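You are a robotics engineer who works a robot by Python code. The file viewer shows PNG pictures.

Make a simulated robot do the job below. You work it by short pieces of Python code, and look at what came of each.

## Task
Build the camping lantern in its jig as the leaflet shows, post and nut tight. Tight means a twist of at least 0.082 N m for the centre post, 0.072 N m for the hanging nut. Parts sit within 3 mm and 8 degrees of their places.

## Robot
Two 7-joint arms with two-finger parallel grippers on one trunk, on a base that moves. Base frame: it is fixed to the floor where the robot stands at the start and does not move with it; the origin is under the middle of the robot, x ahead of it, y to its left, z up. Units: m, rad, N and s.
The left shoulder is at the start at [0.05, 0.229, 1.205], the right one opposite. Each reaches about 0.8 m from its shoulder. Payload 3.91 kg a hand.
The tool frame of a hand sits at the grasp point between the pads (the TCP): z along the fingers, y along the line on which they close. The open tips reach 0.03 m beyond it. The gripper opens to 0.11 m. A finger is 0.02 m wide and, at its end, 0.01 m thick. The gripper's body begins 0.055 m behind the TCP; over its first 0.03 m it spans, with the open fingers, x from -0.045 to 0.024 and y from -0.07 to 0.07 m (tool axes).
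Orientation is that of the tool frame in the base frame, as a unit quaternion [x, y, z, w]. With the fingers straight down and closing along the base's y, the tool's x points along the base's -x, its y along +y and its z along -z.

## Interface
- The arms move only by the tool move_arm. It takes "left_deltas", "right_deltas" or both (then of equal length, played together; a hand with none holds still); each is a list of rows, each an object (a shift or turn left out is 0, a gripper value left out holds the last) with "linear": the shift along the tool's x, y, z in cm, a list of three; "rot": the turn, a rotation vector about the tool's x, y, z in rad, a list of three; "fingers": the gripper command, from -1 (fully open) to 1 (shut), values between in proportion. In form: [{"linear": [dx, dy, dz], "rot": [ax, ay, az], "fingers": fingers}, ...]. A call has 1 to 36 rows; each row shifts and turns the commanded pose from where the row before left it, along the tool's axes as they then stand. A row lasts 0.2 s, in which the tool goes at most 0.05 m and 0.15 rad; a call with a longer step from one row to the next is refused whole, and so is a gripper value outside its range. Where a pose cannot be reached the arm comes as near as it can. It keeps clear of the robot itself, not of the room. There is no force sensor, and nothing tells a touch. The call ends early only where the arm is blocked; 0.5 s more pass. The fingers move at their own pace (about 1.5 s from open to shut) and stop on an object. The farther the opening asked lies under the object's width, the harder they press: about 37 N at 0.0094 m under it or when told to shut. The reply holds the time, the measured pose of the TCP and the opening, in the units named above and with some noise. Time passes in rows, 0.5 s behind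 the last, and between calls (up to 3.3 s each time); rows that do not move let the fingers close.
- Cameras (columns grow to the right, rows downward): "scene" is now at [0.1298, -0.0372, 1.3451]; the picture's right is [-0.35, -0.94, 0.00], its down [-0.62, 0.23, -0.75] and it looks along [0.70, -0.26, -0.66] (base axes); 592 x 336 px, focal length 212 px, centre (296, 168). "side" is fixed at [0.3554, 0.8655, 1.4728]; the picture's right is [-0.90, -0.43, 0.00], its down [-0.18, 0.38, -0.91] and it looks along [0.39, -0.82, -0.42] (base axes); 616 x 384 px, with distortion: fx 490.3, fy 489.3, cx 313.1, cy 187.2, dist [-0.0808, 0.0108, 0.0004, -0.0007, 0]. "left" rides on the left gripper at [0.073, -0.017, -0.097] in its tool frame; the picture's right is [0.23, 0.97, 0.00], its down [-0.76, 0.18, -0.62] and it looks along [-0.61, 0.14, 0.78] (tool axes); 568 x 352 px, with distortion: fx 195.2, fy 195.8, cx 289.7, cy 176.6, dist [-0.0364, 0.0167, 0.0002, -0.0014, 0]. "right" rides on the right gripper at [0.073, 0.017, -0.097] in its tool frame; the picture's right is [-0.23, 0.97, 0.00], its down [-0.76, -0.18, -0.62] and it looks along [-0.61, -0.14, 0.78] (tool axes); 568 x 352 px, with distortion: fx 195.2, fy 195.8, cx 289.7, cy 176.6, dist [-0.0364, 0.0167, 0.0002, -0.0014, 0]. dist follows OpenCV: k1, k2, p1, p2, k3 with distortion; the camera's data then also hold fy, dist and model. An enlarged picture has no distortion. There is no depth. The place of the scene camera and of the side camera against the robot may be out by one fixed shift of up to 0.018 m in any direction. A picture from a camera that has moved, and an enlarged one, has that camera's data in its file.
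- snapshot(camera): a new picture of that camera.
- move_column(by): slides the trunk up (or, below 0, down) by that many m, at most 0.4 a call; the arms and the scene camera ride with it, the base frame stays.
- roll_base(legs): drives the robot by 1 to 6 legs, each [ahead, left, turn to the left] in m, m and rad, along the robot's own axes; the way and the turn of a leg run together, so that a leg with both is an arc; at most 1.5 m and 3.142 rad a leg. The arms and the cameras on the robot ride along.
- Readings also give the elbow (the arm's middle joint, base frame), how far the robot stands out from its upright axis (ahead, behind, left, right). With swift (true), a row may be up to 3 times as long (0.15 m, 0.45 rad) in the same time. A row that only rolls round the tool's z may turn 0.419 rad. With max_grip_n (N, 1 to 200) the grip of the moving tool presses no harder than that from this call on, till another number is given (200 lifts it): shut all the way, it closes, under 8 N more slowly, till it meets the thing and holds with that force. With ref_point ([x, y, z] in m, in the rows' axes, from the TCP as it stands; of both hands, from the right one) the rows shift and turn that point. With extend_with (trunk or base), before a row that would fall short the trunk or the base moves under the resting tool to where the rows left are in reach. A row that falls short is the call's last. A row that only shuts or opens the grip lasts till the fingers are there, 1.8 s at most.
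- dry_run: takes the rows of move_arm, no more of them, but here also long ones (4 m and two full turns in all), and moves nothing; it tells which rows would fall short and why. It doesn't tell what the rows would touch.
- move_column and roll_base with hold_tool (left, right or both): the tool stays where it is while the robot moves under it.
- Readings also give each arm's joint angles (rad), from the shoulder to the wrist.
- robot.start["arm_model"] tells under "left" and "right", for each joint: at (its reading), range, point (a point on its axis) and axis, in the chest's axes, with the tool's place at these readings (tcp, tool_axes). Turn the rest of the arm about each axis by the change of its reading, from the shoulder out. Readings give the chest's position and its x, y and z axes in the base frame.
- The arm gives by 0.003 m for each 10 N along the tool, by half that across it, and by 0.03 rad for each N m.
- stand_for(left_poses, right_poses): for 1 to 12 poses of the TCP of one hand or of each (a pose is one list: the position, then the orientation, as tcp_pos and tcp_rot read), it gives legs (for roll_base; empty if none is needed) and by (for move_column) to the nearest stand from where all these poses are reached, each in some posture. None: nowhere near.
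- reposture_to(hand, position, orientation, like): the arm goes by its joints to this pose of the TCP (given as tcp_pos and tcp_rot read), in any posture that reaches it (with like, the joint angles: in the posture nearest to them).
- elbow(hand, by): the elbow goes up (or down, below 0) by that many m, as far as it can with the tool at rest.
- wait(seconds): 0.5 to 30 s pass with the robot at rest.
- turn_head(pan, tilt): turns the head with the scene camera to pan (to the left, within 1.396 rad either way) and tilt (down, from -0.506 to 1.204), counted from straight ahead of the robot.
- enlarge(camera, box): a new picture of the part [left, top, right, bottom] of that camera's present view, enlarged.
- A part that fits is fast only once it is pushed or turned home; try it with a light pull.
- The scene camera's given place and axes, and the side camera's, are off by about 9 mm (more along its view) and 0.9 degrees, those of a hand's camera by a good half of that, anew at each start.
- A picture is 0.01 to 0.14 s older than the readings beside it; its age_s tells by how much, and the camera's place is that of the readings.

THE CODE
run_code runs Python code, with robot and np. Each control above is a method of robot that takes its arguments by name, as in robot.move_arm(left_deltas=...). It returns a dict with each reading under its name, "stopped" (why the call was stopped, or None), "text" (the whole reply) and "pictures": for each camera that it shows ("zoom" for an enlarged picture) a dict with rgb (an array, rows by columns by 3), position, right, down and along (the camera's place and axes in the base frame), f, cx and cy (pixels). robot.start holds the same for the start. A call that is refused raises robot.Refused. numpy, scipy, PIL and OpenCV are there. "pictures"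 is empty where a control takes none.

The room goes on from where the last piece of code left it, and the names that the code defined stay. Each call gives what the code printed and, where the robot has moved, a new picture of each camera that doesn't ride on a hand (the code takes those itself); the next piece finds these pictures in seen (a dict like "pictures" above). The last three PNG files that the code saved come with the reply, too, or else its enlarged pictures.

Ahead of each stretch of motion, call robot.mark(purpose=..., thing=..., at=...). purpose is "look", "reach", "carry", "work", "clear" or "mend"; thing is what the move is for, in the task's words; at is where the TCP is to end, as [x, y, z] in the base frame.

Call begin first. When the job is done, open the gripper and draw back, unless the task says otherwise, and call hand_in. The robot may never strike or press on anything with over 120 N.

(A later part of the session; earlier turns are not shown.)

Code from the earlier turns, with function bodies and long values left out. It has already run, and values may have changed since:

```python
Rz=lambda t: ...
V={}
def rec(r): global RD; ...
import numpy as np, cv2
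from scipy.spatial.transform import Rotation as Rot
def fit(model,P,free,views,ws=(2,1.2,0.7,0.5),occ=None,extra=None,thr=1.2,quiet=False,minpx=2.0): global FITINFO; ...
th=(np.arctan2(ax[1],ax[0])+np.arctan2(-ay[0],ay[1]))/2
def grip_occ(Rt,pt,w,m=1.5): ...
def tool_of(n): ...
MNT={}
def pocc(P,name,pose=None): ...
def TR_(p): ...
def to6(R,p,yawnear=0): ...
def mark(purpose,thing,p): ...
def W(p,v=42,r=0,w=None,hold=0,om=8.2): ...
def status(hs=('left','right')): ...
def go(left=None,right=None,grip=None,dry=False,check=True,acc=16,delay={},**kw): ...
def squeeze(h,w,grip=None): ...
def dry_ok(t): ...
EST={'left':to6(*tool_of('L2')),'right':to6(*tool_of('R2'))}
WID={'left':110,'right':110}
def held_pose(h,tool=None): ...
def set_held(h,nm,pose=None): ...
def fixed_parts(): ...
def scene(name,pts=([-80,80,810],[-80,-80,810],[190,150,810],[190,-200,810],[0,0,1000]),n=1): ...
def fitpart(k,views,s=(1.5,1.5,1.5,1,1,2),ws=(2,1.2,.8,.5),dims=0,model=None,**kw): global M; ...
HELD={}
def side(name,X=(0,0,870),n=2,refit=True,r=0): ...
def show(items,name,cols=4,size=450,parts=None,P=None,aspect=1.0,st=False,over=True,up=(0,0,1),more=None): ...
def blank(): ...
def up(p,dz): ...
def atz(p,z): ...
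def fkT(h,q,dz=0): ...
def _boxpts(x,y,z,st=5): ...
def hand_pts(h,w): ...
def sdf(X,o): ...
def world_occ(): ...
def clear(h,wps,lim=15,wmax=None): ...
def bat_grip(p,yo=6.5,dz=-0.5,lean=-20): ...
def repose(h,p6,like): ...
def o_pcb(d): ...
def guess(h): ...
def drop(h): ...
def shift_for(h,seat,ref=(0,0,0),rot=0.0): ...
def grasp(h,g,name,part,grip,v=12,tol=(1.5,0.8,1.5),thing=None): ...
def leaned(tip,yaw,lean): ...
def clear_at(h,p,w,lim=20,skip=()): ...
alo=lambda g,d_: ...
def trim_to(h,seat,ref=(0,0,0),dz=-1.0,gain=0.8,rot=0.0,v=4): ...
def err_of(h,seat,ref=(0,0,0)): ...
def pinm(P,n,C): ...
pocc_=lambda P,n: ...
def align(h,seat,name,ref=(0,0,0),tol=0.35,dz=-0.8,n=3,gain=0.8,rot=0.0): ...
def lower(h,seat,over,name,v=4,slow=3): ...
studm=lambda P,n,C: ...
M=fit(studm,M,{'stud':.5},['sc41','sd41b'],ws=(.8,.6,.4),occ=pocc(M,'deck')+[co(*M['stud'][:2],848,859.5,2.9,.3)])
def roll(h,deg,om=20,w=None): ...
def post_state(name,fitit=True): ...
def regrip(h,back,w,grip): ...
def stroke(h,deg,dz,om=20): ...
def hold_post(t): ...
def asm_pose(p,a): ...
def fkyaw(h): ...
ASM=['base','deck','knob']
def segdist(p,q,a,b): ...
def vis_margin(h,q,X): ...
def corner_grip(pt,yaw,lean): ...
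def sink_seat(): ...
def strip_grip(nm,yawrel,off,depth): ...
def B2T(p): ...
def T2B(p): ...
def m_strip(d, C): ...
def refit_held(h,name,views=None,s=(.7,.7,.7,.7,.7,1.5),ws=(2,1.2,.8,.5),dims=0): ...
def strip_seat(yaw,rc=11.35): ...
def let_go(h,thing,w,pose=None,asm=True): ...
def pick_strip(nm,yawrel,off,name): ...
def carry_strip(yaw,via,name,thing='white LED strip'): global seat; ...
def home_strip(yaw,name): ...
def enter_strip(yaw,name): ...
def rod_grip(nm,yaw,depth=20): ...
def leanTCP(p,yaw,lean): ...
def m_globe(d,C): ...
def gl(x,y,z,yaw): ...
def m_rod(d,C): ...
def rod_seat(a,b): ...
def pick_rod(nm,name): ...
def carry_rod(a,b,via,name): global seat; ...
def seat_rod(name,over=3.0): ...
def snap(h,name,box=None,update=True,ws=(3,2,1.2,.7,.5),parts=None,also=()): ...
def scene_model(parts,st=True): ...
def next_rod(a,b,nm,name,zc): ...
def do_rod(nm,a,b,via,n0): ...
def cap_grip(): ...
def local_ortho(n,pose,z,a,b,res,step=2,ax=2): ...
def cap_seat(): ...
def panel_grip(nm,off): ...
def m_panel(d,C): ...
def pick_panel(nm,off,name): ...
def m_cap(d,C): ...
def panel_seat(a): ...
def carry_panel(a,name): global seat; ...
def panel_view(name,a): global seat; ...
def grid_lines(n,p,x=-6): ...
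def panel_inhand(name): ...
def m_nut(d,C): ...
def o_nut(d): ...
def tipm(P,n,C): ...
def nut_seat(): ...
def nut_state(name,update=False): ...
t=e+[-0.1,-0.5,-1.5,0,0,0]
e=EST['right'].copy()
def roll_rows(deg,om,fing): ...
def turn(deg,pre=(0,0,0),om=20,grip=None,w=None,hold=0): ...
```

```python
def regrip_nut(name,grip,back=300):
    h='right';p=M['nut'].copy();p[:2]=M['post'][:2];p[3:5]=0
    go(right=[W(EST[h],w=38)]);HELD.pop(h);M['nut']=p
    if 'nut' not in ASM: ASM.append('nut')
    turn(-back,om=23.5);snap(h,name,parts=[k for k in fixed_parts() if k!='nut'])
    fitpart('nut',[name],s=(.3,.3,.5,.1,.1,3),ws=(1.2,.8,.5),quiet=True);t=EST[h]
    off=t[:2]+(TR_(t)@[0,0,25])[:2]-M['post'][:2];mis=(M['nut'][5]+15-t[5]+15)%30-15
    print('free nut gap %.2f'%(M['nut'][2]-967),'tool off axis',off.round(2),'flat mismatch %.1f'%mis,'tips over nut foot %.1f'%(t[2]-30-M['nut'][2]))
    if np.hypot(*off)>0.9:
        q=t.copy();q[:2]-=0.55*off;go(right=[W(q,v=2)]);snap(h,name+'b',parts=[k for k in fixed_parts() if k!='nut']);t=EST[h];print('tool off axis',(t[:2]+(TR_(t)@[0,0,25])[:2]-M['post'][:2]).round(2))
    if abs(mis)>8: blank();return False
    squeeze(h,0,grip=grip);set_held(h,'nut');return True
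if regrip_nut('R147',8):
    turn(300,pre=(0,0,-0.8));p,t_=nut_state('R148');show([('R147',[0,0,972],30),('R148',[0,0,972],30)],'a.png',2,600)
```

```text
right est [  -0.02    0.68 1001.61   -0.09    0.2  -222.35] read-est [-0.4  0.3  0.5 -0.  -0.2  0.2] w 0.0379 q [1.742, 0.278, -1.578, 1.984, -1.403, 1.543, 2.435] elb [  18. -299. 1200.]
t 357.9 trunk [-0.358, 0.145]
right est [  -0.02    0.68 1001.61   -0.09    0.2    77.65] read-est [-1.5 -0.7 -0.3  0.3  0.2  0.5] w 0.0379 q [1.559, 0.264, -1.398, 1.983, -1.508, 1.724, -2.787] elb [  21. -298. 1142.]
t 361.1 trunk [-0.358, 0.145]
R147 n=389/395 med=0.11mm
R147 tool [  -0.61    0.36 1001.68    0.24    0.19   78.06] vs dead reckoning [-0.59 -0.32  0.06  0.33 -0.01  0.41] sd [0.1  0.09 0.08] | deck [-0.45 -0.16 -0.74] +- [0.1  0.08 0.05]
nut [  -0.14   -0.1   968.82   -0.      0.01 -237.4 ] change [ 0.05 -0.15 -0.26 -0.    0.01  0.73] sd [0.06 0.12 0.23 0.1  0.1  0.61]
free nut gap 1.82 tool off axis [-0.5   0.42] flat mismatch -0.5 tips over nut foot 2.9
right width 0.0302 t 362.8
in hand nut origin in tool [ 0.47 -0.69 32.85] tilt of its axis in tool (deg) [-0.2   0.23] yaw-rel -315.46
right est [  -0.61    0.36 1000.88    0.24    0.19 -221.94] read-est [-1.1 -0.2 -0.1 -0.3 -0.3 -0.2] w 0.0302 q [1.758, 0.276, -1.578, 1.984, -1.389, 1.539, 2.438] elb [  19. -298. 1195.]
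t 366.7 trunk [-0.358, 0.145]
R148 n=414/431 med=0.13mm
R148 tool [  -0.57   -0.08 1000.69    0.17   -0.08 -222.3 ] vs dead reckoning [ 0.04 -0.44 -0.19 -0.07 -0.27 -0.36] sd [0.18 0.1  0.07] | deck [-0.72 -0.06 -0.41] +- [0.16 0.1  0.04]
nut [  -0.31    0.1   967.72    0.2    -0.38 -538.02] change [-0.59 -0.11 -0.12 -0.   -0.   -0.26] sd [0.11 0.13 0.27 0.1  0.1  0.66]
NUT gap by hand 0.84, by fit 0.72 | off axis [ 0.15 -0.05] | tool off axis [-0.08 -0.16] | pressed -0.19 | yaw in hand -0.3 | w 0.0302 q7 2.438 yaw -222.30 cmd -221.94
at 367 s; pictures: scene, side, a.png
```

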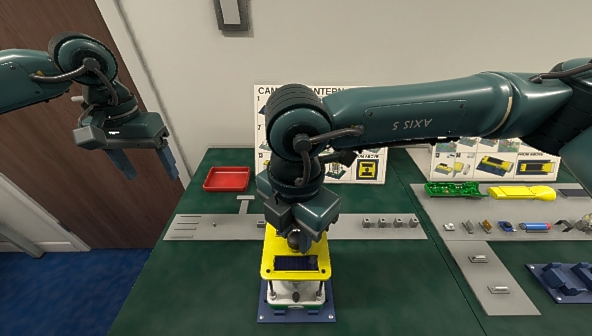

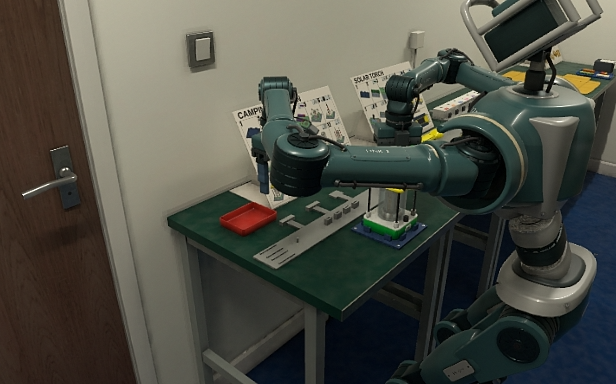

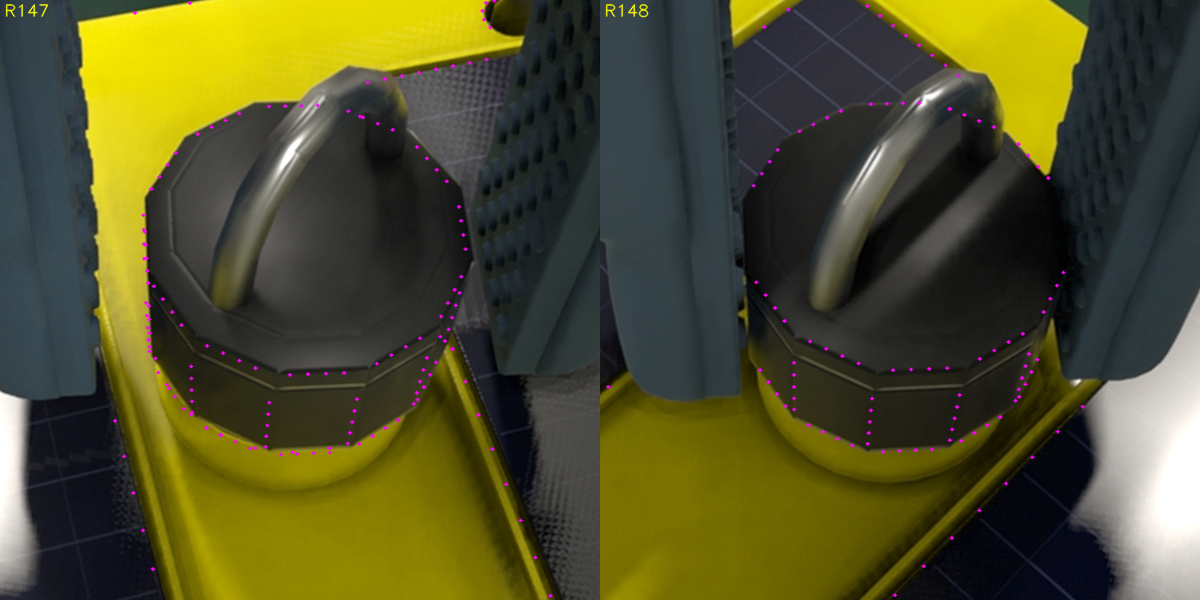

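```python
if regrip_nut('R149',7):
    turn(240,pre=(0,0,-0.7),om=18);p,t_=nut_state('R150');show([('R149',[0,0,972],30),('R150',[0,0,972],30)],'a.png',2,600)
```

```text
right est [  -0.61    0.36 1000.88    0.24    0.19 -221.94] read-est [-1.2 -0.1 -0.2 -0.4 -0.3 -0.2] w 0.0382 q [1.758, 0.276, -1.578, 1.984, -1.389, 1.541, 2.436] elb [  16. -299. 1197.]
t 367.3 trunk [-0.358, 0.145]
right est [  -0.61    0.36 1000.88    0.24    0.19   78.06] read-est [-0.9 -0.2  0.2  0.1 -0.   0.1] w 0.0382 q [1.555, 0.264, -1.401, 1.984, -1.513, 1.723, -2.786] elb [  23. -297. 1146.]
t 370.7 trunk [-0.358, 0.145]
R149 n=395/400 med=0.11mm
R149 tool [  -1.13    0.17 1001.02    0.18    0.17   77.97] vs dead reckoning [-0.52 -0.19  0.14 -0.05 -0.02 -0.08] sd [0.1  0.09 0.08] | deck [-0.71  0.1  -0.39] +- [0.1  0.08 0.05]
nut [  -0.32    0.3   967.72   -0.01    0.01 -537.28] change [ 0.13 -0.02 -0.   -0.01  0.01  0.72] sd [0.06 0.13 0.22 0.1  0.1  0.56]
free nut gap 0.72 tool off axis [-0.75 -0.06] flat mismatch -0.3 tips over nut foot 3.3
right width 0.0301 t 371.6
in hand nut origin in tool [-0.2  -0.88 33.3 ] tilt of its axis in tool (deg) [-0.16  0.2 ] yaw-rel -615.25
right est [  -1.13    0.17 1000.32    0.18    0.17 -162.03] read-est [-0.3 -0.5  0.6  0.1  0.1 -0.3] w 0.0301 q [1.689, 0.279, -1.527, 1.984, -1.431, 1.59, 1.395] elb [  19. -299. 1180.]
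t 375.2 trunk [-0.358, 0.145]
R150 n=373/391 med=0.11mm
R150 tool [   0.05    0.39 1000.11    0.39    0.38 -162.16] vs dead reckoning [ 1.18  0.22 -0.21  0.2   0.21 -0.13] sd [0.1  0.1  0.07] | deck [-0.57  0.58 -0.26] +- [0.09 0.1  0.05]
nut [  -0.51    0.68  967.      0.63    0.32 -776.37] change [ 0.12 -0.71  0.18 -0.    0.03  1.04] sd [0.17 0.06 0.27 0.1  0.1  0.7 ]
NUT gap by hand -0.18, by fit -0.00 | off axis [-0.2  -0.11] | tool off axis [ 0.19 -0.23] | pressed -0.21 | yaw in hand 1.0 | w 0.0301 q7 1.395 yaw -162.16 cmd -162.03
at 375 s; pictures: scene, side, a.png
```

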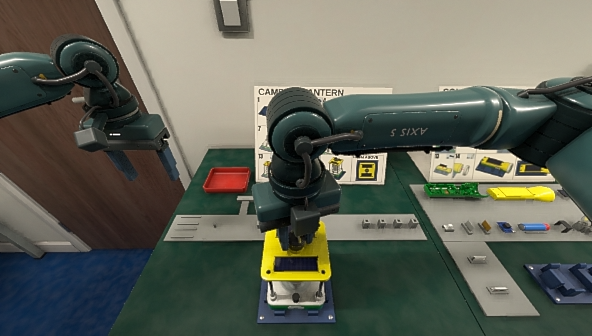

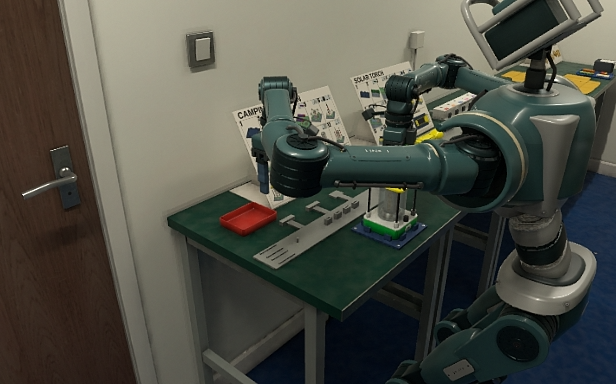

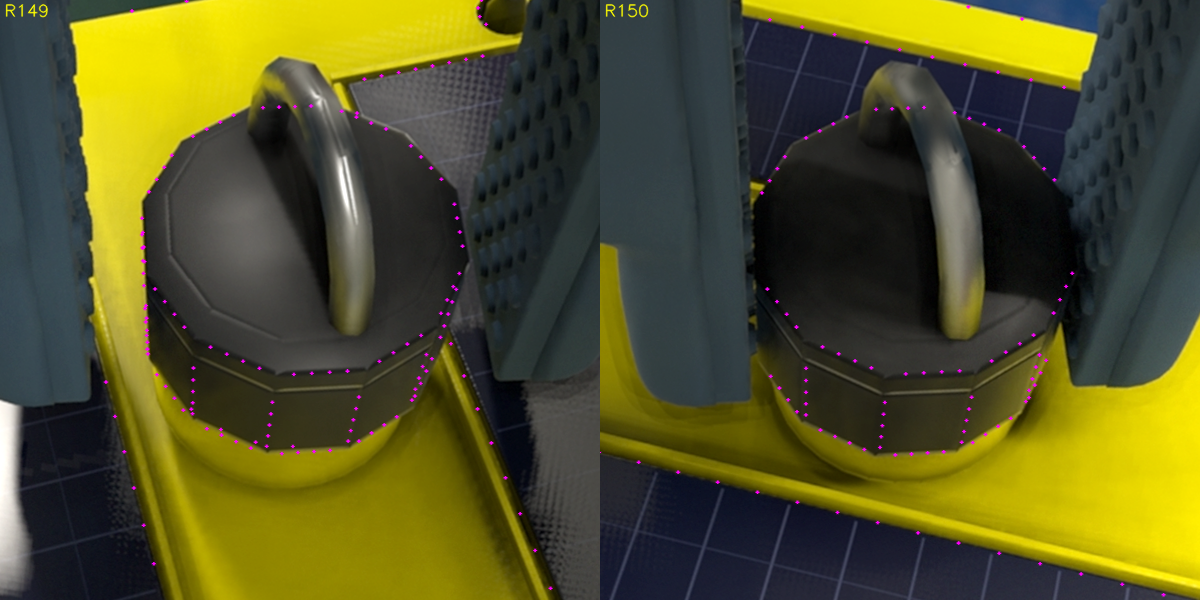

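```python
turn(40,om=10);p,t_=nut_state('R151');ims_=['R150','R151']
slip=p[5]-held_pose('right',tool_of('R151'))[5]
if abs(slip)<2.5 and RD['right_width']<0.0304:
    turn(40,om=10);p,t_=nut_state('R152');ims_.append('R152')
show([(n_,[0,0,972],30) for n_ in ims_],'a.png',3,560)
```

```text
right est [  -1.13    0.17 1000.32    0.18    0.17 -202.03] read-est [-0.3 -0.3  0.4 -0.2 -0.2 -0.2] w 0.0301 q [1.719, 0.278, -1.555, 1.984, -1.417, 1.564, 2.093] elb [  19. -300. 1189.]
t 376.5 trunk [-0.358, 0.145]
R151 n=404/422 med=0.10mm
R151 tool [  -0.22    0.35 1000.14    0.17    0.   -202.21] vs dead reckoning [ 0.91  0.18 -0.18 -0.01 -0.17 -0.19] sd [0.12 0.11 0.07] | deck [-0.77  0.57 -0.03] +- [0.11 0.11 0.04]
nut [  -0.52    0.79  966.83    0.32   -0.2  -818.52] change [-0.45 -0.55 -0.02  0.02  0.02 -1.06] sd [0.14 0.1  0.26 0.1  0.1  0.63]
NUT gap by hand -0.15, by fit -0.17 | off axis [-0.01  0.01] | tool off axis [ 0.29 -0.36] | pressed -0.18 | yaw in hand -1.1 | w 0.0301 q7 2.093 yaw -202.21 cmd -202.03
right est [  -1.13    0.17 1000.32    0.18    0.17 -242.03] read-est [-0.7 -0.3  0.4 -0.1 -0.2 -0.3] w 0.0301 q [1.751, 0.276, -1.585, 1.988, -1.4, 1.532, 2.789] elb [  17. -297. 1199.]
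t 377.8 trunk [-0.358, 0.145]
R152 n=439/451 med=0.10mm
R152 tool [  -0.89    0.36  999.94    0.06   -0.25 -242.31] vs dead reckoning [ 0.24  0.19 -0.38 -0.12 -0.42 -0.28] sd [0.12 0.07 0.07] | deck [-1.19  0.22 -0.14] +- [0.1  0.07 0.04]
nut [  -0.74    0.82  966.56    0.03   -0.51 -858.33] change [-0.69 -0.17 -0.09  0.01 -0.   -0.77] sd [0.07 0.15 0.25 0.1  0.1  0.67]
NUT gap by hand -0.35, by fit -0.44 | off axis [0.19 0.39] | tool off axis [ 0.16 -0.04] | pressed -0.38 | yaw in hand -0.8 | w 0.0301 q7 2.789 yaw -242.31 cmd -242.03
at 378 s; pictures: scene, side, a.png
```

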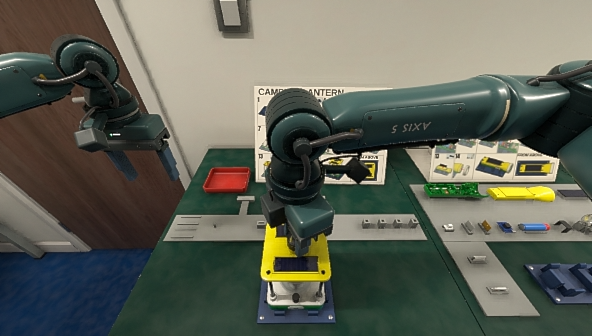

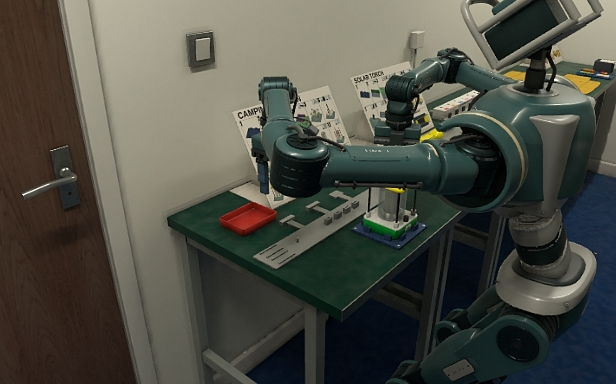

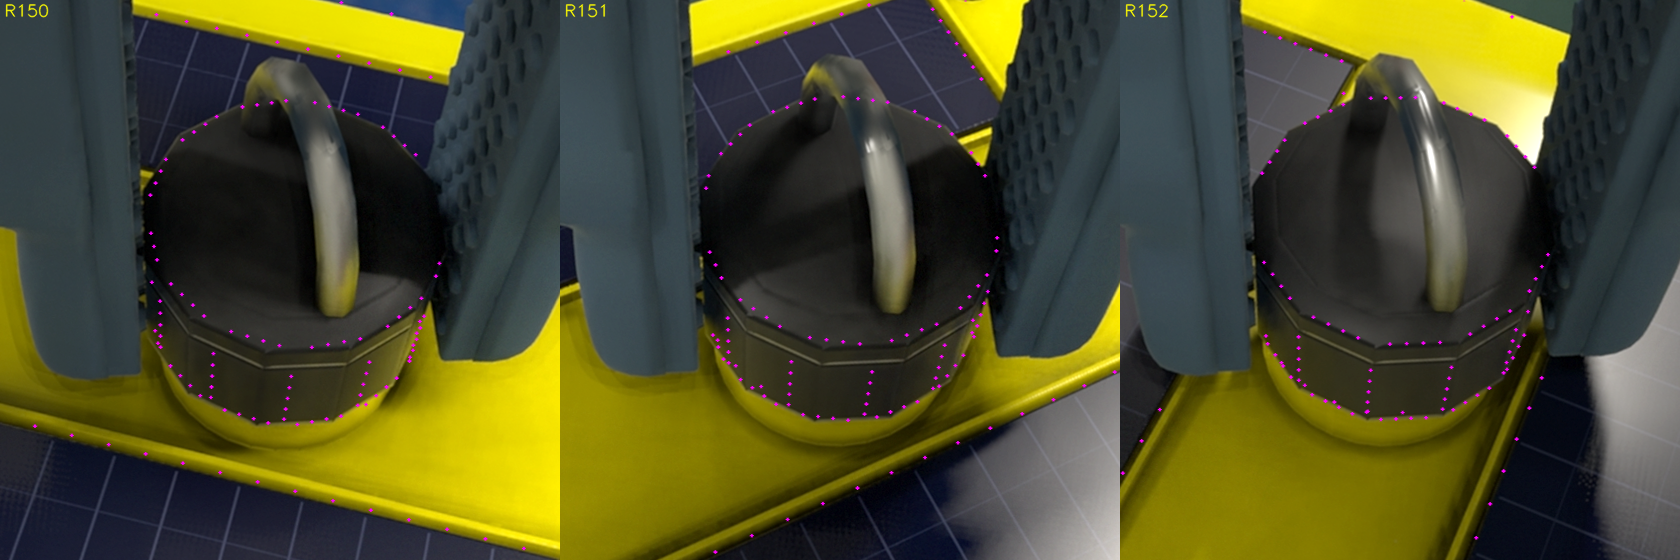

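```python
def tighten(n0,steps,deg=30):
    names=[]
    for i in range(steps):
        turn(deg,om=10);n_='R%d'%(n0+i);p,t_=nut_state(n_);names.append(n_)
        slip=p[5]-held_pose('right',tool_of(n_))[5]
        if abs(slip)>2.5 or RD['right_width']>0.0303: break
    return names
if regrip_nut('R153',7,back=240):
    snap('right','R153g',update=False);names=['R153g']+tighten(154,3)
    show([(n_,[0,0,972],30) for n_ in names],'a.png',4,450)
```

```text
right est [  -1.13    0.17 1000.32    0.18    0.17 -242.03] read-est [-0.8  0.2 -0.1 -0.1 -0.2 -0.3] w 0.0383 q [1.751, 0.276, -1.585, 1.988, -1.4, 1.532, 2.791] elb [  17. -297. 1199.]
t 378.3 trunk [-0.358, 0.145]
right est [  -1.13    0.17 1000.32    0.18    0.17   -2.03] read-est [-0.7  0.6  0.4 -0.1 -0.3  0.1] w 0.0383 q [1.592, 0.265, -1.433, 1.986, -1.496, 1.693, -1.388] elb [  21. -295. 1154.]
t 381.1 trunk [-0.358, 0.145]
R153 n=429/452 med=0.11mm
R153 tool [  -1.76    0.97 1000.43    0.01   -0.06   -2.14] vs dead reckoning [-0.63  0.8   0.11 -0.17 -0.23 -0.12] sd [0.08 0.09 0.06] | deck [-1.05  0.66 -0.16] +- [0.07 0.09 0.05]
nut [  -0.72    0.54  967.16    0.01   -0.02 -857.34] change [ 0.07 -0.34  0.61  0.01 -0.02  1.01] sd [0.13 0.05 0.22 0.1  0.1  0.49]
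free nut gap 0.16 tool off axis [-0.95  0.1 ] flat mismatch -0.2 tips over nut foot 3.3
right est [  -1.24    0.92 1000.43    0.01   -0.06   -2.14] read-est [-0.6 -0.1  0.3  0.1 -0.   0.1] w 0.0383 q [1.592, 0.265, -1.433, 1.986, -1.496, 1.693, -1.386] elb [  21. -295. 1154.]
t 381.3 trunk [-0.358, 0.145]
R153b n=439/462 med=0.11mm
R153b tool [  -1.73    1.01 1000.44   -0.01   -0.06   -2.07] vs dead reckoning [-0.49  0.1   0.01 -0.02  0.    0.08] sd [0.07 0.08 0.06] | deck [-1.03  0.71 -0.16] +- [0.07 0.09 0.05]
tool off axis [-0.94  0.08]
right width 0.03 t 382.3
in hand nut origin in tool [-1.02 -0.38 33.28] tilt of its axis in tool (deg) [-0.04 -0.02] yaw-rel -855.28
R153g n=438/462 med=0.11mm
R153g tool [  -1.77    0.61 1000.43   -0.03   -0.06   -2.09] vs dead reckoning [-0.03 -0.41 -0.01 -0.02 -0.   -0.02] sd [0.07 0.09 0.06] | deck [-1.03  0.75 -0.1 ] +- [0.07 0.09 0.05]
right est [  -1.73    1.01 1000.44   -0.01   -0.06  -32.07] read-est [ 0.  -0.3  0.2 -0.  -0.1 -0.1] w 0.03 q [1.602, 0.267, -1.443, 1.986, -1.489, 1.682, -0.859] elb [  23. -299. 1155.]
t 383.5 trunk [-0.358, 0.145]
R154 n=412/443 med=0.10mm
R154 tool [  -1.36    1.   1000.29    0.      0.03  -32.23] vs dead reckoning [ 0.37 -0.02 -0.15  0.02  0.08 -0.16] sd [0.09 0.11 0.07] | deck [-1.02  0.72 -0.23] +- [0.1  0.11 0.04]
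nut [  -0.42    0.25  966.73    0.03    0.04 -888.49] change [ 0.3   0.11 -0.28 -0.01 -0.01 -0.98] sd [0.12 0.12 0.26 0.1  0.1  0.68]
NUT gap by hand 0.01, by fit -0.27 | off axis [ 0.34 -0.69] | tool off axis [-0.61  0.06] | pressed -0.15 | yaw in hand -1.0 | w 0.03 q7 -0.859 yaw -32.23 cmd -32.07
right est [  -1.73    1.01 1000.44   -0.01   -0.06  -62.07] read-est [ 0.5  0.6 -0.4 -0.  -0.  -0.2] w 0.03 q [1.607, 0.269, -1.466, 1.988, -1.494, 1.662, -0.335] elb [  22. -296. 1161.]
t 384.6 trunk [-0.358, 0.145]
R155 n=400/425 med=0.09mm
R155 tool [  -0.96    1.19 1000.34    0.08    0.06  -62.31] vs dead reckoning [ 0.78  0.18 -0.1   0.09  0.12 -0.24] sd [0.1  0.08 0.07] | deck [-1.02  0.74 -0.2 ] +- [0.1  0.07 0.05]
nut [  -0.5     0.14  966.8     0.11    0.06 -918.04] change [ 0.36 -0.02 -0.26 -0.02 -0.   -0.45] sd [0.08 0.15 0.27 0.1  0.1  0.63]
NUT gap by hand 0.06, by fit -0.20 | off axis [ 0.27 -0.81] | tool off axis [-0.22  0.27] | pressed -0.10 | yaw in hand -0.4 | w 0.03 q7 -0.335 yaw -62.31 cmd -62.07
right est [  -1.73    1.01 1000.44   -0.01   -0.06  -92.07] read-est [ 0.   0.8  0.2  0.1 -0.  -0.3] w 0.03 q [1.616, 0.272, -1.475, 1.988, -1.489, 1.649, 0.187] elb [  22. -298. 1166.]
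t 385.7 trunk [-0.363, 0.14]
R156 n=370/400 med=0.08mm
R156 tool [  -0.36    1.17 1000.18    0.16    0.01  -92.35] vs dead reckoning [ 1.37  0.16 -0.26  0.17  0.06 -0.28] sd [0.1  0.09 0.08] | deck [-0.86  0.71 -0.35] +- [0.09 0.07 0.05]
nut [  -0.48    0.01  966.48    0.2    -0.   -947.62] change [ 0.31 -0.25 -0.43 -0.    0.02  0.01] sd [0.07 0.15 0.26 0.1  0.1  0.63]
NUT gap by hand -0.10, by fit -0.52 | off axis [ 0.12 -0.91] | tool off axis [0.23 0.32] | pressed -0.26 | yaw in hand 0.0 | w 0.03 q7 0.187 yaw -92.35 cmd -92.07
at 386 s; pictures: scene, side, a.png
```

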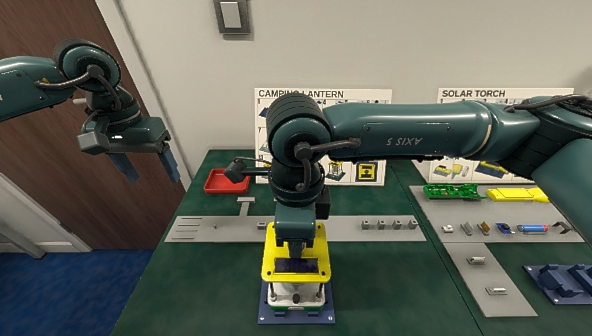

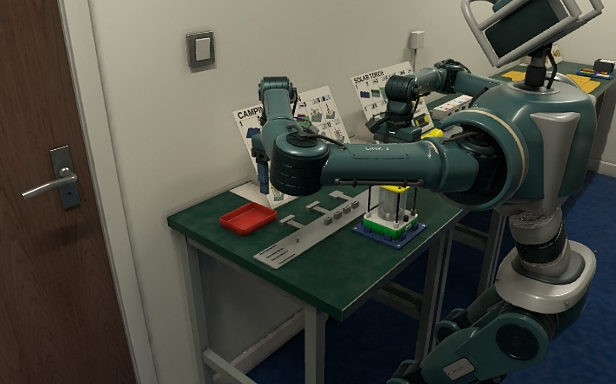

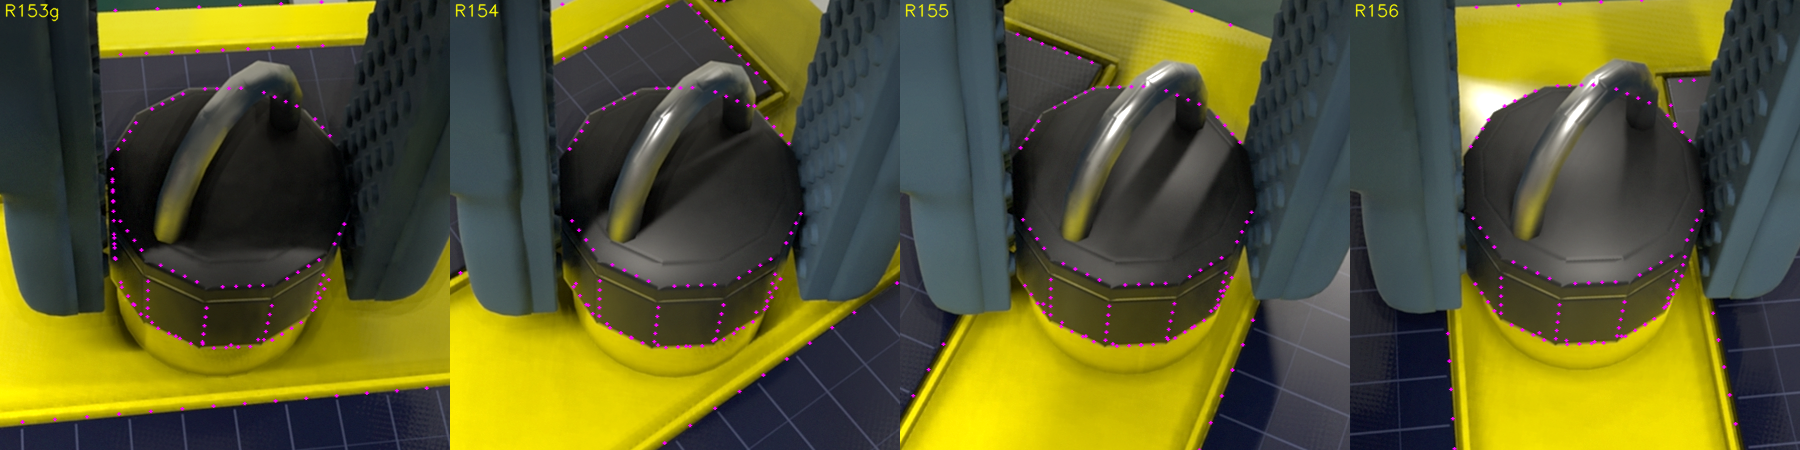

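```python
names=['R153g']+tighten(157,4,25)
show([(n_,[0,0,972],30) for n_ in names],'a.png',3,520)
```

```text
right est [  -1.73    1.01 1000.44   -0.01   -0.06 -117.07] read-est [ 0.1  0.9  0.2 -0.1  0.1 -0.2] w 0.03 q [1.627, 0.272, -1.484, 1.986, -1.48, 1.641, 0.62] elb [  23. -298. 1168.]
t 386.8 trunk [-0.363, 0.14]
R157 n=400/422 med=0.10mm
R157 tool [  -0.8     1.23 1000.22    0.13   -0.04 -117.2 ] vs dead reckoning [ 0.93  0.22 -0.22  0.15  0.02 -0.13] sd [0.15 0.09 0.06] | deck [-1.46  0.49 -0.54] +- [0.13 0.08 0.04]
nut [  -1.38    0.31  966.67    0.17   -0.06 -972.6 ] change [ 0.2  -0.27 -0.27  0.01  0.02 -0.12] sd [0.11 0.13 0.26 0.1  0.1  0.62]
NUT gap by hand -0.06, by fit -0.33 | off axis [-0.18 -0.4 ] | tool off axis [0.42 0.58] | pressed -0.22 | yaw in hand -0.1 | w 0.03 q7 0.62 yaw -117.20 cmd -117.07
right est [  -1.73    1.01 1000.44   -0.01   -0.06 -142.07] read-est [-0.3  0.8  0.3  0.1 -0.   0.1] w 0.03 q [1.637, 0.272, -1.494, 1.99, -1.477, 1.63, 1.054] elb [  24. -299. 1166.]
t 387.8 trunk [-0.363, 0.14]
R158 n=404/442 med=0.11mm
R158 tool [   0.4     0.76  999.75    0.09    0.15 -142.03] vs dead reckoning [ 2.13 -0.25 -0.69  0.1   0.21  0.04] sd [0.11 0.12 0.07] | deck [-0.78  0.34 -0.22] +- [0.1  0.11 0.04]
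  NOTE differs from the readings by [ 2.15 -0.43 -0.67  0.02  0.29 -0.07]
nut [  -0.53    0.23  966.5     0.1     0.13 -996.77] change [ 0.2  -0.26  0.03  0.    0.02  0.54] sd [0.15 0.09 0.26 0.1  0.1  0.77]
NUT gap by hand -0.53, by fit -0.50 | off axis [-0.01 -0.33] | tool off axis [0.85 0.25] | pressed -0.69 | yaw in hand 0.5 | w 0.03 q7 1.054 yaw -142.03 cmd -142.07
right est [  -1.73    1.01 1000.44   -0.01   -0.06 -167.07] read-est [-0.2  0.6  0.3  0.1  0.1 -0. ] w 0.03 q [1.648, 0.276, -1.504, 1.988, -1.468, 1.618, 1.489] elb [  23. -297. 1172.]
t 388.9 trunk [-0.363, 0.14]
R159 n=352/388 med=0.12mm
R159 tool [   0.24    0.33  999.8     0.2     0.19 -167.09] vs dead reckoning [ 1.97 -0.68 -0.64  0.22  0.25 -0.02] sd [0.1  0.13 0.07] | deck [-0.52  0.18 -0.62] +- [0.08 0.11 0.06]
nut [   -0.78     0.31   966.65     0.2      0.16 -1020.62] change [ 0.17 -0.28  0.12  0.01  0.01  1.75] sd [0.17 0.06 0.27 0.1  0.1  0.69]
NUT gap by hand -0.48, by fit -0.35 | off axis [-0.52 -0.08] | tool off axis [0.42 0.03] | pressed -0.64 | yaw in hand 1.8 | w 0.03 q7 1.489 yaw -167.09 cmd -167.07
right est [  -1.73    1.01 1000.44   -0.01   -0.06 -192.07] read-est [-0.1  0.7 -0.   0.  -0.1 -0. ] w 0.03 q [1.662, 0.274, -1.518, 1.988, -1.461, 1.607, 1.923] elb [  22. -297. 1176.]
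t 390.2 trunk [-0.363, 0.14]
R160 n=370/388 med=0.10mm
R160 tool [  -0.5     0.49 1000.04    0.09   -0.17 -192.1 ] vs dead reckoning [ 1.23 -0.52 -0.4   0.11 -0.12 -0.03] sd [0.11 0.12 0.07] | deck [-0.83  0.51 -0.69] +- [0.1  0.11 0.04]
nut [   -0.72     0.74   966.4      0.08    -0.18 -1046.09] change [ 0.59 -0.39 -0.37  0.02  0.03  1.29] sd [0.15 0.09 0.27 0.1  0.1  0.73]
NUT gap by hand -0.24, by fit -0.60 | off axis [-0.16  0.02] | tool off axis [ 0.14 -0.19] | pressed -0.40 | yaw in hand 1.3 | w 0.03 q7 1.923 yaw -192.10 cmd -192.07
at 390 s; pictures: scene, side, a.png
```

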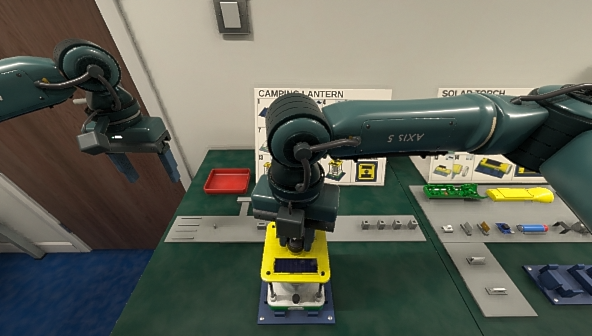

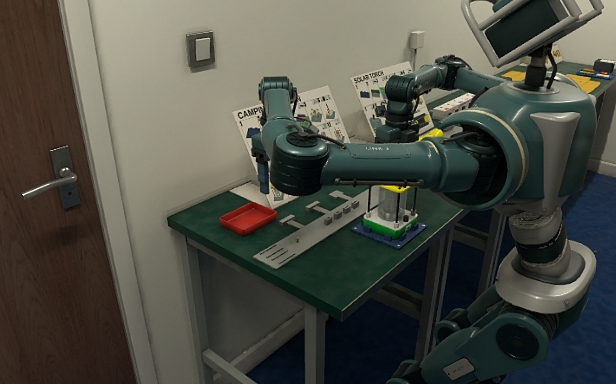

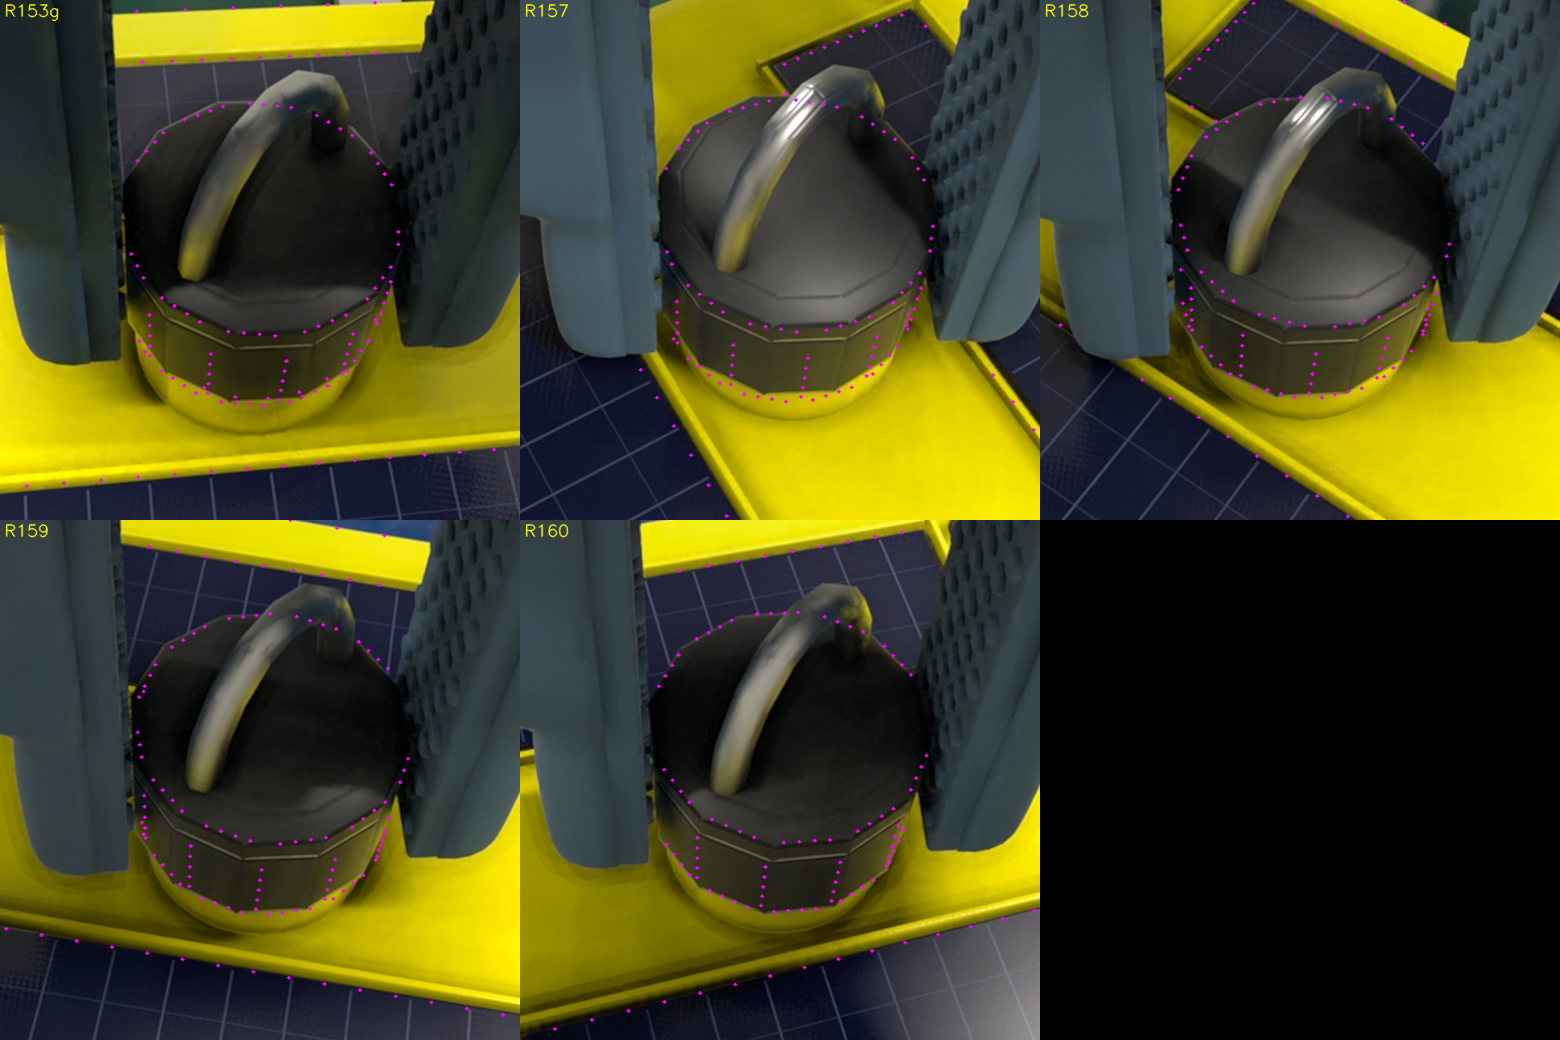

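```python
seq=[('R145',0,0),('R146',-300,300),('R147',0,300),('R148',-300,600),('R149',0,600),('R150',-240,840),('R151',-280,880),('R152',-320,920),('R153b',-80,920),('R153g',-80,920),('R154',-110,950),('R155',-140,980),('R156',-170,1010),('R157',-195,1035),('R158',-220,1060),('R159',-245,1085),('R160',-270,1110)]
def rel_nut(n):
    """nut pose in the tool frame from this picture alone"""
    v=dict(V[n]);Rm,tm=MNT['right'];Rt=TR_(np.zeros(6));v['R']=Rt@Rm;v['C']=Rt@tm;v['occ']=grip_occ(Rt,np.zeros(3),v['rd']['right_width']*1000);V['_n']=v
    P={'nut':np.array([0,0,-33.4,0,0,15.]),'d_nut':M['d_nut']}
    Q=fit(scene_model(['nut'],False),P,{'nut':[1,.5,.3,.05,.05,4]},['_n'],ws=(1.5,1,.6,.4),occ=lambda P,n:pocc(P,'nut'),quiet=True);V.pop('_n');return Q['nut']
for n_,cy,tot in seq:
    rd=V[n_]['rd'];p_,R_,_=fkT('right',rd['right_joint angles']);y=to6(R_,p_,77.65+cy)[5]-77.65-cy
    yr=to6(Rz(th).T@Rot.from_quat(rd['right_tcp_rot']).as_matrix(),np.zeros(3),77.65+cy)[5]-77.65-cy
    print(n_,tot,'fk %.2f read %.2f cam %.2f'%(y,yr,V[n_]['tool'][5]-77.65-cy),'w',rd['right_width'],'in hand',rel_nut(n_)[[0,1,2,5]].round(2))
```

```text
R145 0 fk 0.06 read -0.03 cam -0.02 w 0.0301 in hand [ -0.28   0.1  -33.59  15.29]
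R146 300 fk -0.03 read 0.06 cam -0.09 w 0.0301 in hand [ -0.3   -0.06 -33.45  14.71]
R147 300 fk 0.48 read 0.48 cam -299.59 w 0.0379 in hand [ -0.12  -0.64 -33.35  15.  ]
R148 600 fk 0.02 read 0.16 cam 0.05 w 0.0302 in hand [  0.28  -0.15 -33.46  14.01]
R149 600 fk 0.43 read 0.48 cam -319.68 w 0.0382 in hand [  0.34  -0.83 -33.43  14.98]
R150 840 fk 0.05 read 0.07 cam 0.19 w 0.0301 in hand [  0.44  -0.1  -33.27  14.52]
R151 880 fk -0.08 read 0.10 cam 0.14 w 0.0301 in hand [  0.51  -0.12 -33.39  13.82]
R152 920 fk 0.09 read 0.05 cam 0.04 w 0.0301 in hand [  0.47  -0.12 -33.43  14.17]
R153b 920 fk 0.40 read 0.30 cam -189.72 w 0.0383 in hand [  0.47  -0.36 -33.23  14.79]
R153g 920 fk 0.29 read 0.30 cam 0.26 w 0.03 in hand [  0.49   0.07 -33.26  14.63]
R154 950 fk 0.13 read 0.16 cam 0.12 w 0.03 in hand [  1.17  -0.12 -33.48  13.77]
R155 980 fk 0.03 read 0.05 cam 0.04 w 0.03 in hand [  1.16  -0.02 -33.42  14.47]
R156 1010 fk -0.04 read -0.02 cam -0.00 w 0.03 in hand [  1.21  -0.04 -33.59  14.75]
R157 1035 fk 0.05 read 0.09 cam 0.15 w 0.03 in hand [  1.16  -0.05 -33.48  14.67]
R158 1060 fk 0.39 read 0.39 cam 0.32 w 0.03 in hand [  1.1   -0.02 -33.38  14.68]
R159 1085 fk 0.11 read 0.26 cam 0.26 w 0.03 in hand [  0.59   0.05 -33.35  16.4 ]
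R160 1110 fk 0.32 read 0.25 cam 0.25 w 0.03 in hand [  0.13  -0.11 -33.34  17.53]
at 390 s; pictures: none, as the robot has not moved
```

```python
turn(25,om=9);p,t_=nut_state('R161');cy=-295;rd=V['R161']['rd'];p_,R_,_=fkT('right',rd['right_joint angles'])
print('fk %.2f cam %.2f'%(to6(R_,p_,77.65+cy)[5]-77.65-cy,V['R161']['tool'][5]-77.65-cy),'read %.2f'%(to6(Rz(th).T@Rot.from_quat(rd['right_tcp_rot']).as_matrix(),np.zeros(3),77.65+cy)[5]-77.65-cy),rel_nut('R161').round(2))
show([(n_,[0,0,972],30) for n_ in('R157','R160','R161')],'a.png',3,560,over=False)
```

```text
right est [  -1.73    1.01 1000.44   -0.01   -0.06 -217.07] read-est [-0.3  0.7 -0.   0.   0.1  0.1] w 0.0306 q [1.702, 0.274, -1.545, 1.986, -1.431, 1.578, 2.354] elb [  21. -298. 1185.]
t 391.3 trunk [-0.363, 0.14]
R161 n=410/457 med=0.09mm
R161 tool [  -0.96    0.51 1000.13   -0.     -0.22 -216.95] vs dead reckoning [ 0.78 -0.51 -0.31  0.01 -0.16  0.12] sd [0.15 0.1  0.07] | deck [-1.01  0.42 -1.03] +- [0.14 0.1  0.04]
nut [   -0.69     0.61   966.34    -0.02    -0.23 -1067.89] change [ 0.72 -0.81 -0.51  0.02  0.01  4.33] sd [0.12 0.13 0.27 0.1  0.1  0.87]
NUT gap by hand -0.15, by fit -0.66 | off axis [ 0.06 -0.03] | tool off axis [-0.11 -0.13] | pressed -0.31 | yaw in hand 4.3 | w 0.0306 q7 2.354 yaw -216.95 cmd -217.07
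fk 0.38 cam 0.40 read 0.34 [ -0.35  -0.23 -33.28  -0.    -0.    21.09]
at 391 s; pictures: scene, side, a.png
```

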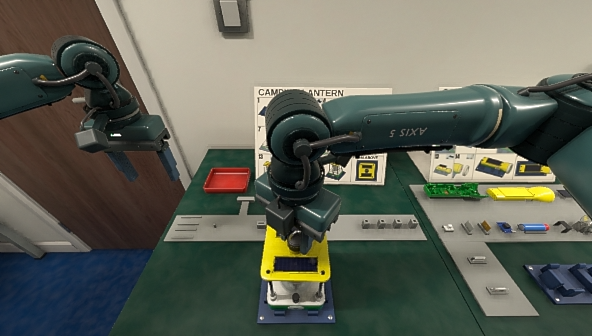

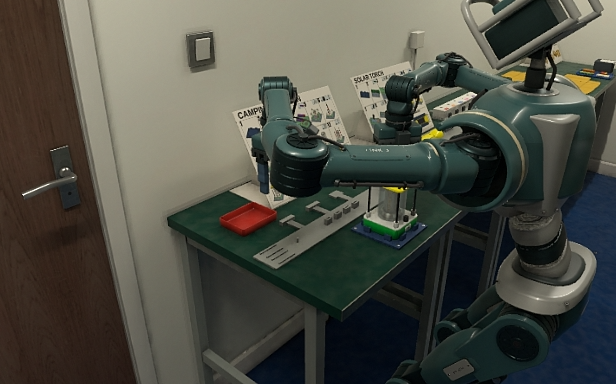

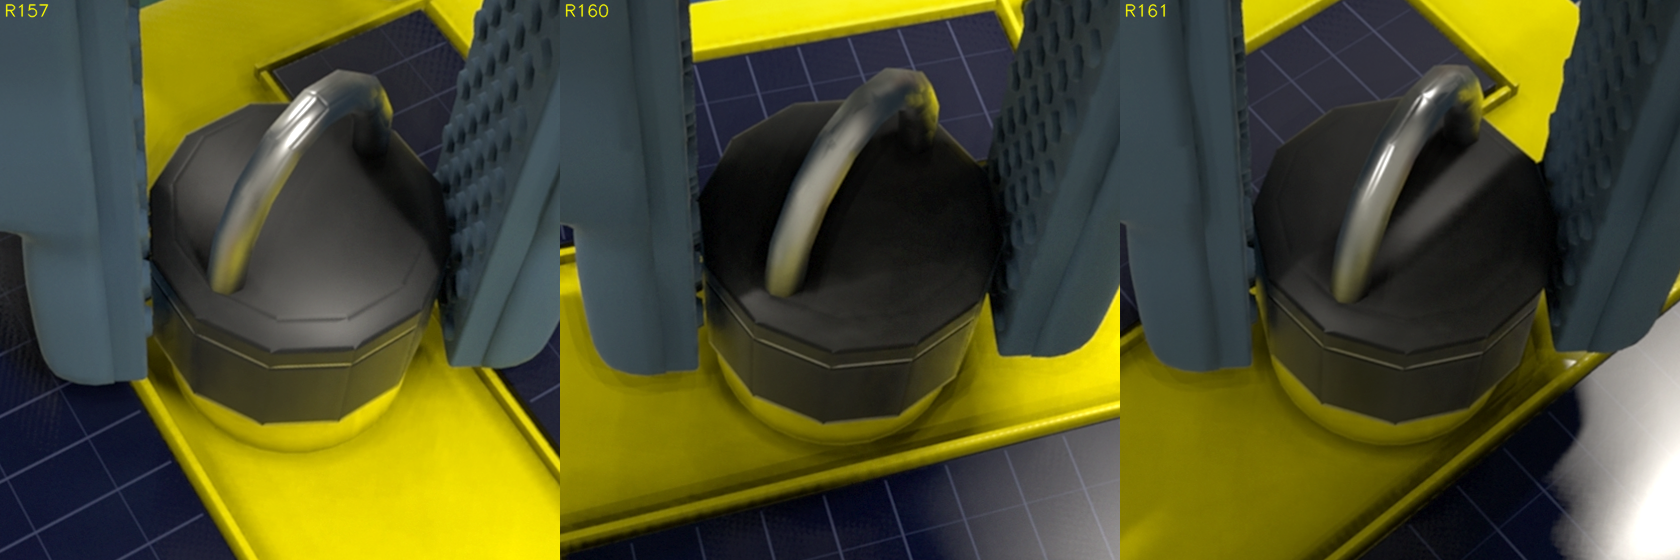

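```python
p=M['nut'].copy();p[:2]=M['post'][:2];p[3:5]=0
e=let_go('right','hanging nut',46,p)
end=np.r_[110,-270,1050,0,0,e[5]]
wps=[W(up(e,58),v=18,r=16),W(end,w=60)]
b_=clear('right',wps,16)
if min([v[0] for v in b_.values()]+[99])>2.5:
    mark('clear','hanging nut',end);go(right=wps)
    scene('sc162',n=2);side('sd162',(0,0,890));snap('right','R162')
    show([('sc162',[0,0,915],105),('sd162',[0,0,890],105)],'a.png',2,900,over=False)
```

```text
right est [  -1.73    1.01 1000.44   -0.01   -0.06 -217.07] read-est [-0.3  0.8 -0.   0.   0.1  0.1] w 0.0465 q [1.702, 0.274, -1.545, 1.986, -1.431, 1.578, 2.354] elb [  21. -298. 1185.]
t 391.8 trunk [-0.363, 0.14]
right 12 rows; clearances (mm,row): {'nut': (8.1, 1)}
right est [ 110.   -270.   1050.      0.      0.   -217.07] read-est [ 1.4 -1.6 -2.5  0.   0.1  0.1] w 0.0595 q [1.695, 0.981, -1.443, 1.826, -1.442, 1.777, 1.503] elb [ -95. -482. 1174.]
t 394.6 trunk [-0.363, 0.14]
sc162 n=750/789 med=0.21mm
sc162 {'cam_sc162': array([-0.5349, -1.262 , -0.5247, -0.793 ,  0.601 , -2.5948])}
sd162 n=757/960 med=0.21mm
sd162 [-0.   -0.22 -0.25 -0.34  0.03 -0.13]
R162 n=224/257 med=0.11mm
R162 tool [ 111.05 -271.27 1048.79    0.05    0.05 -217.05] vs dead reckoning [ 1.05 -1.27 -1.21  0.05  0.05  0.02] sd [0.17 0.18 0.16] | deck [-0.79  0.73 -1.03] +- [0.24 0.18 0.25]
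at 395 s; pictures: scene, side, a.png
```

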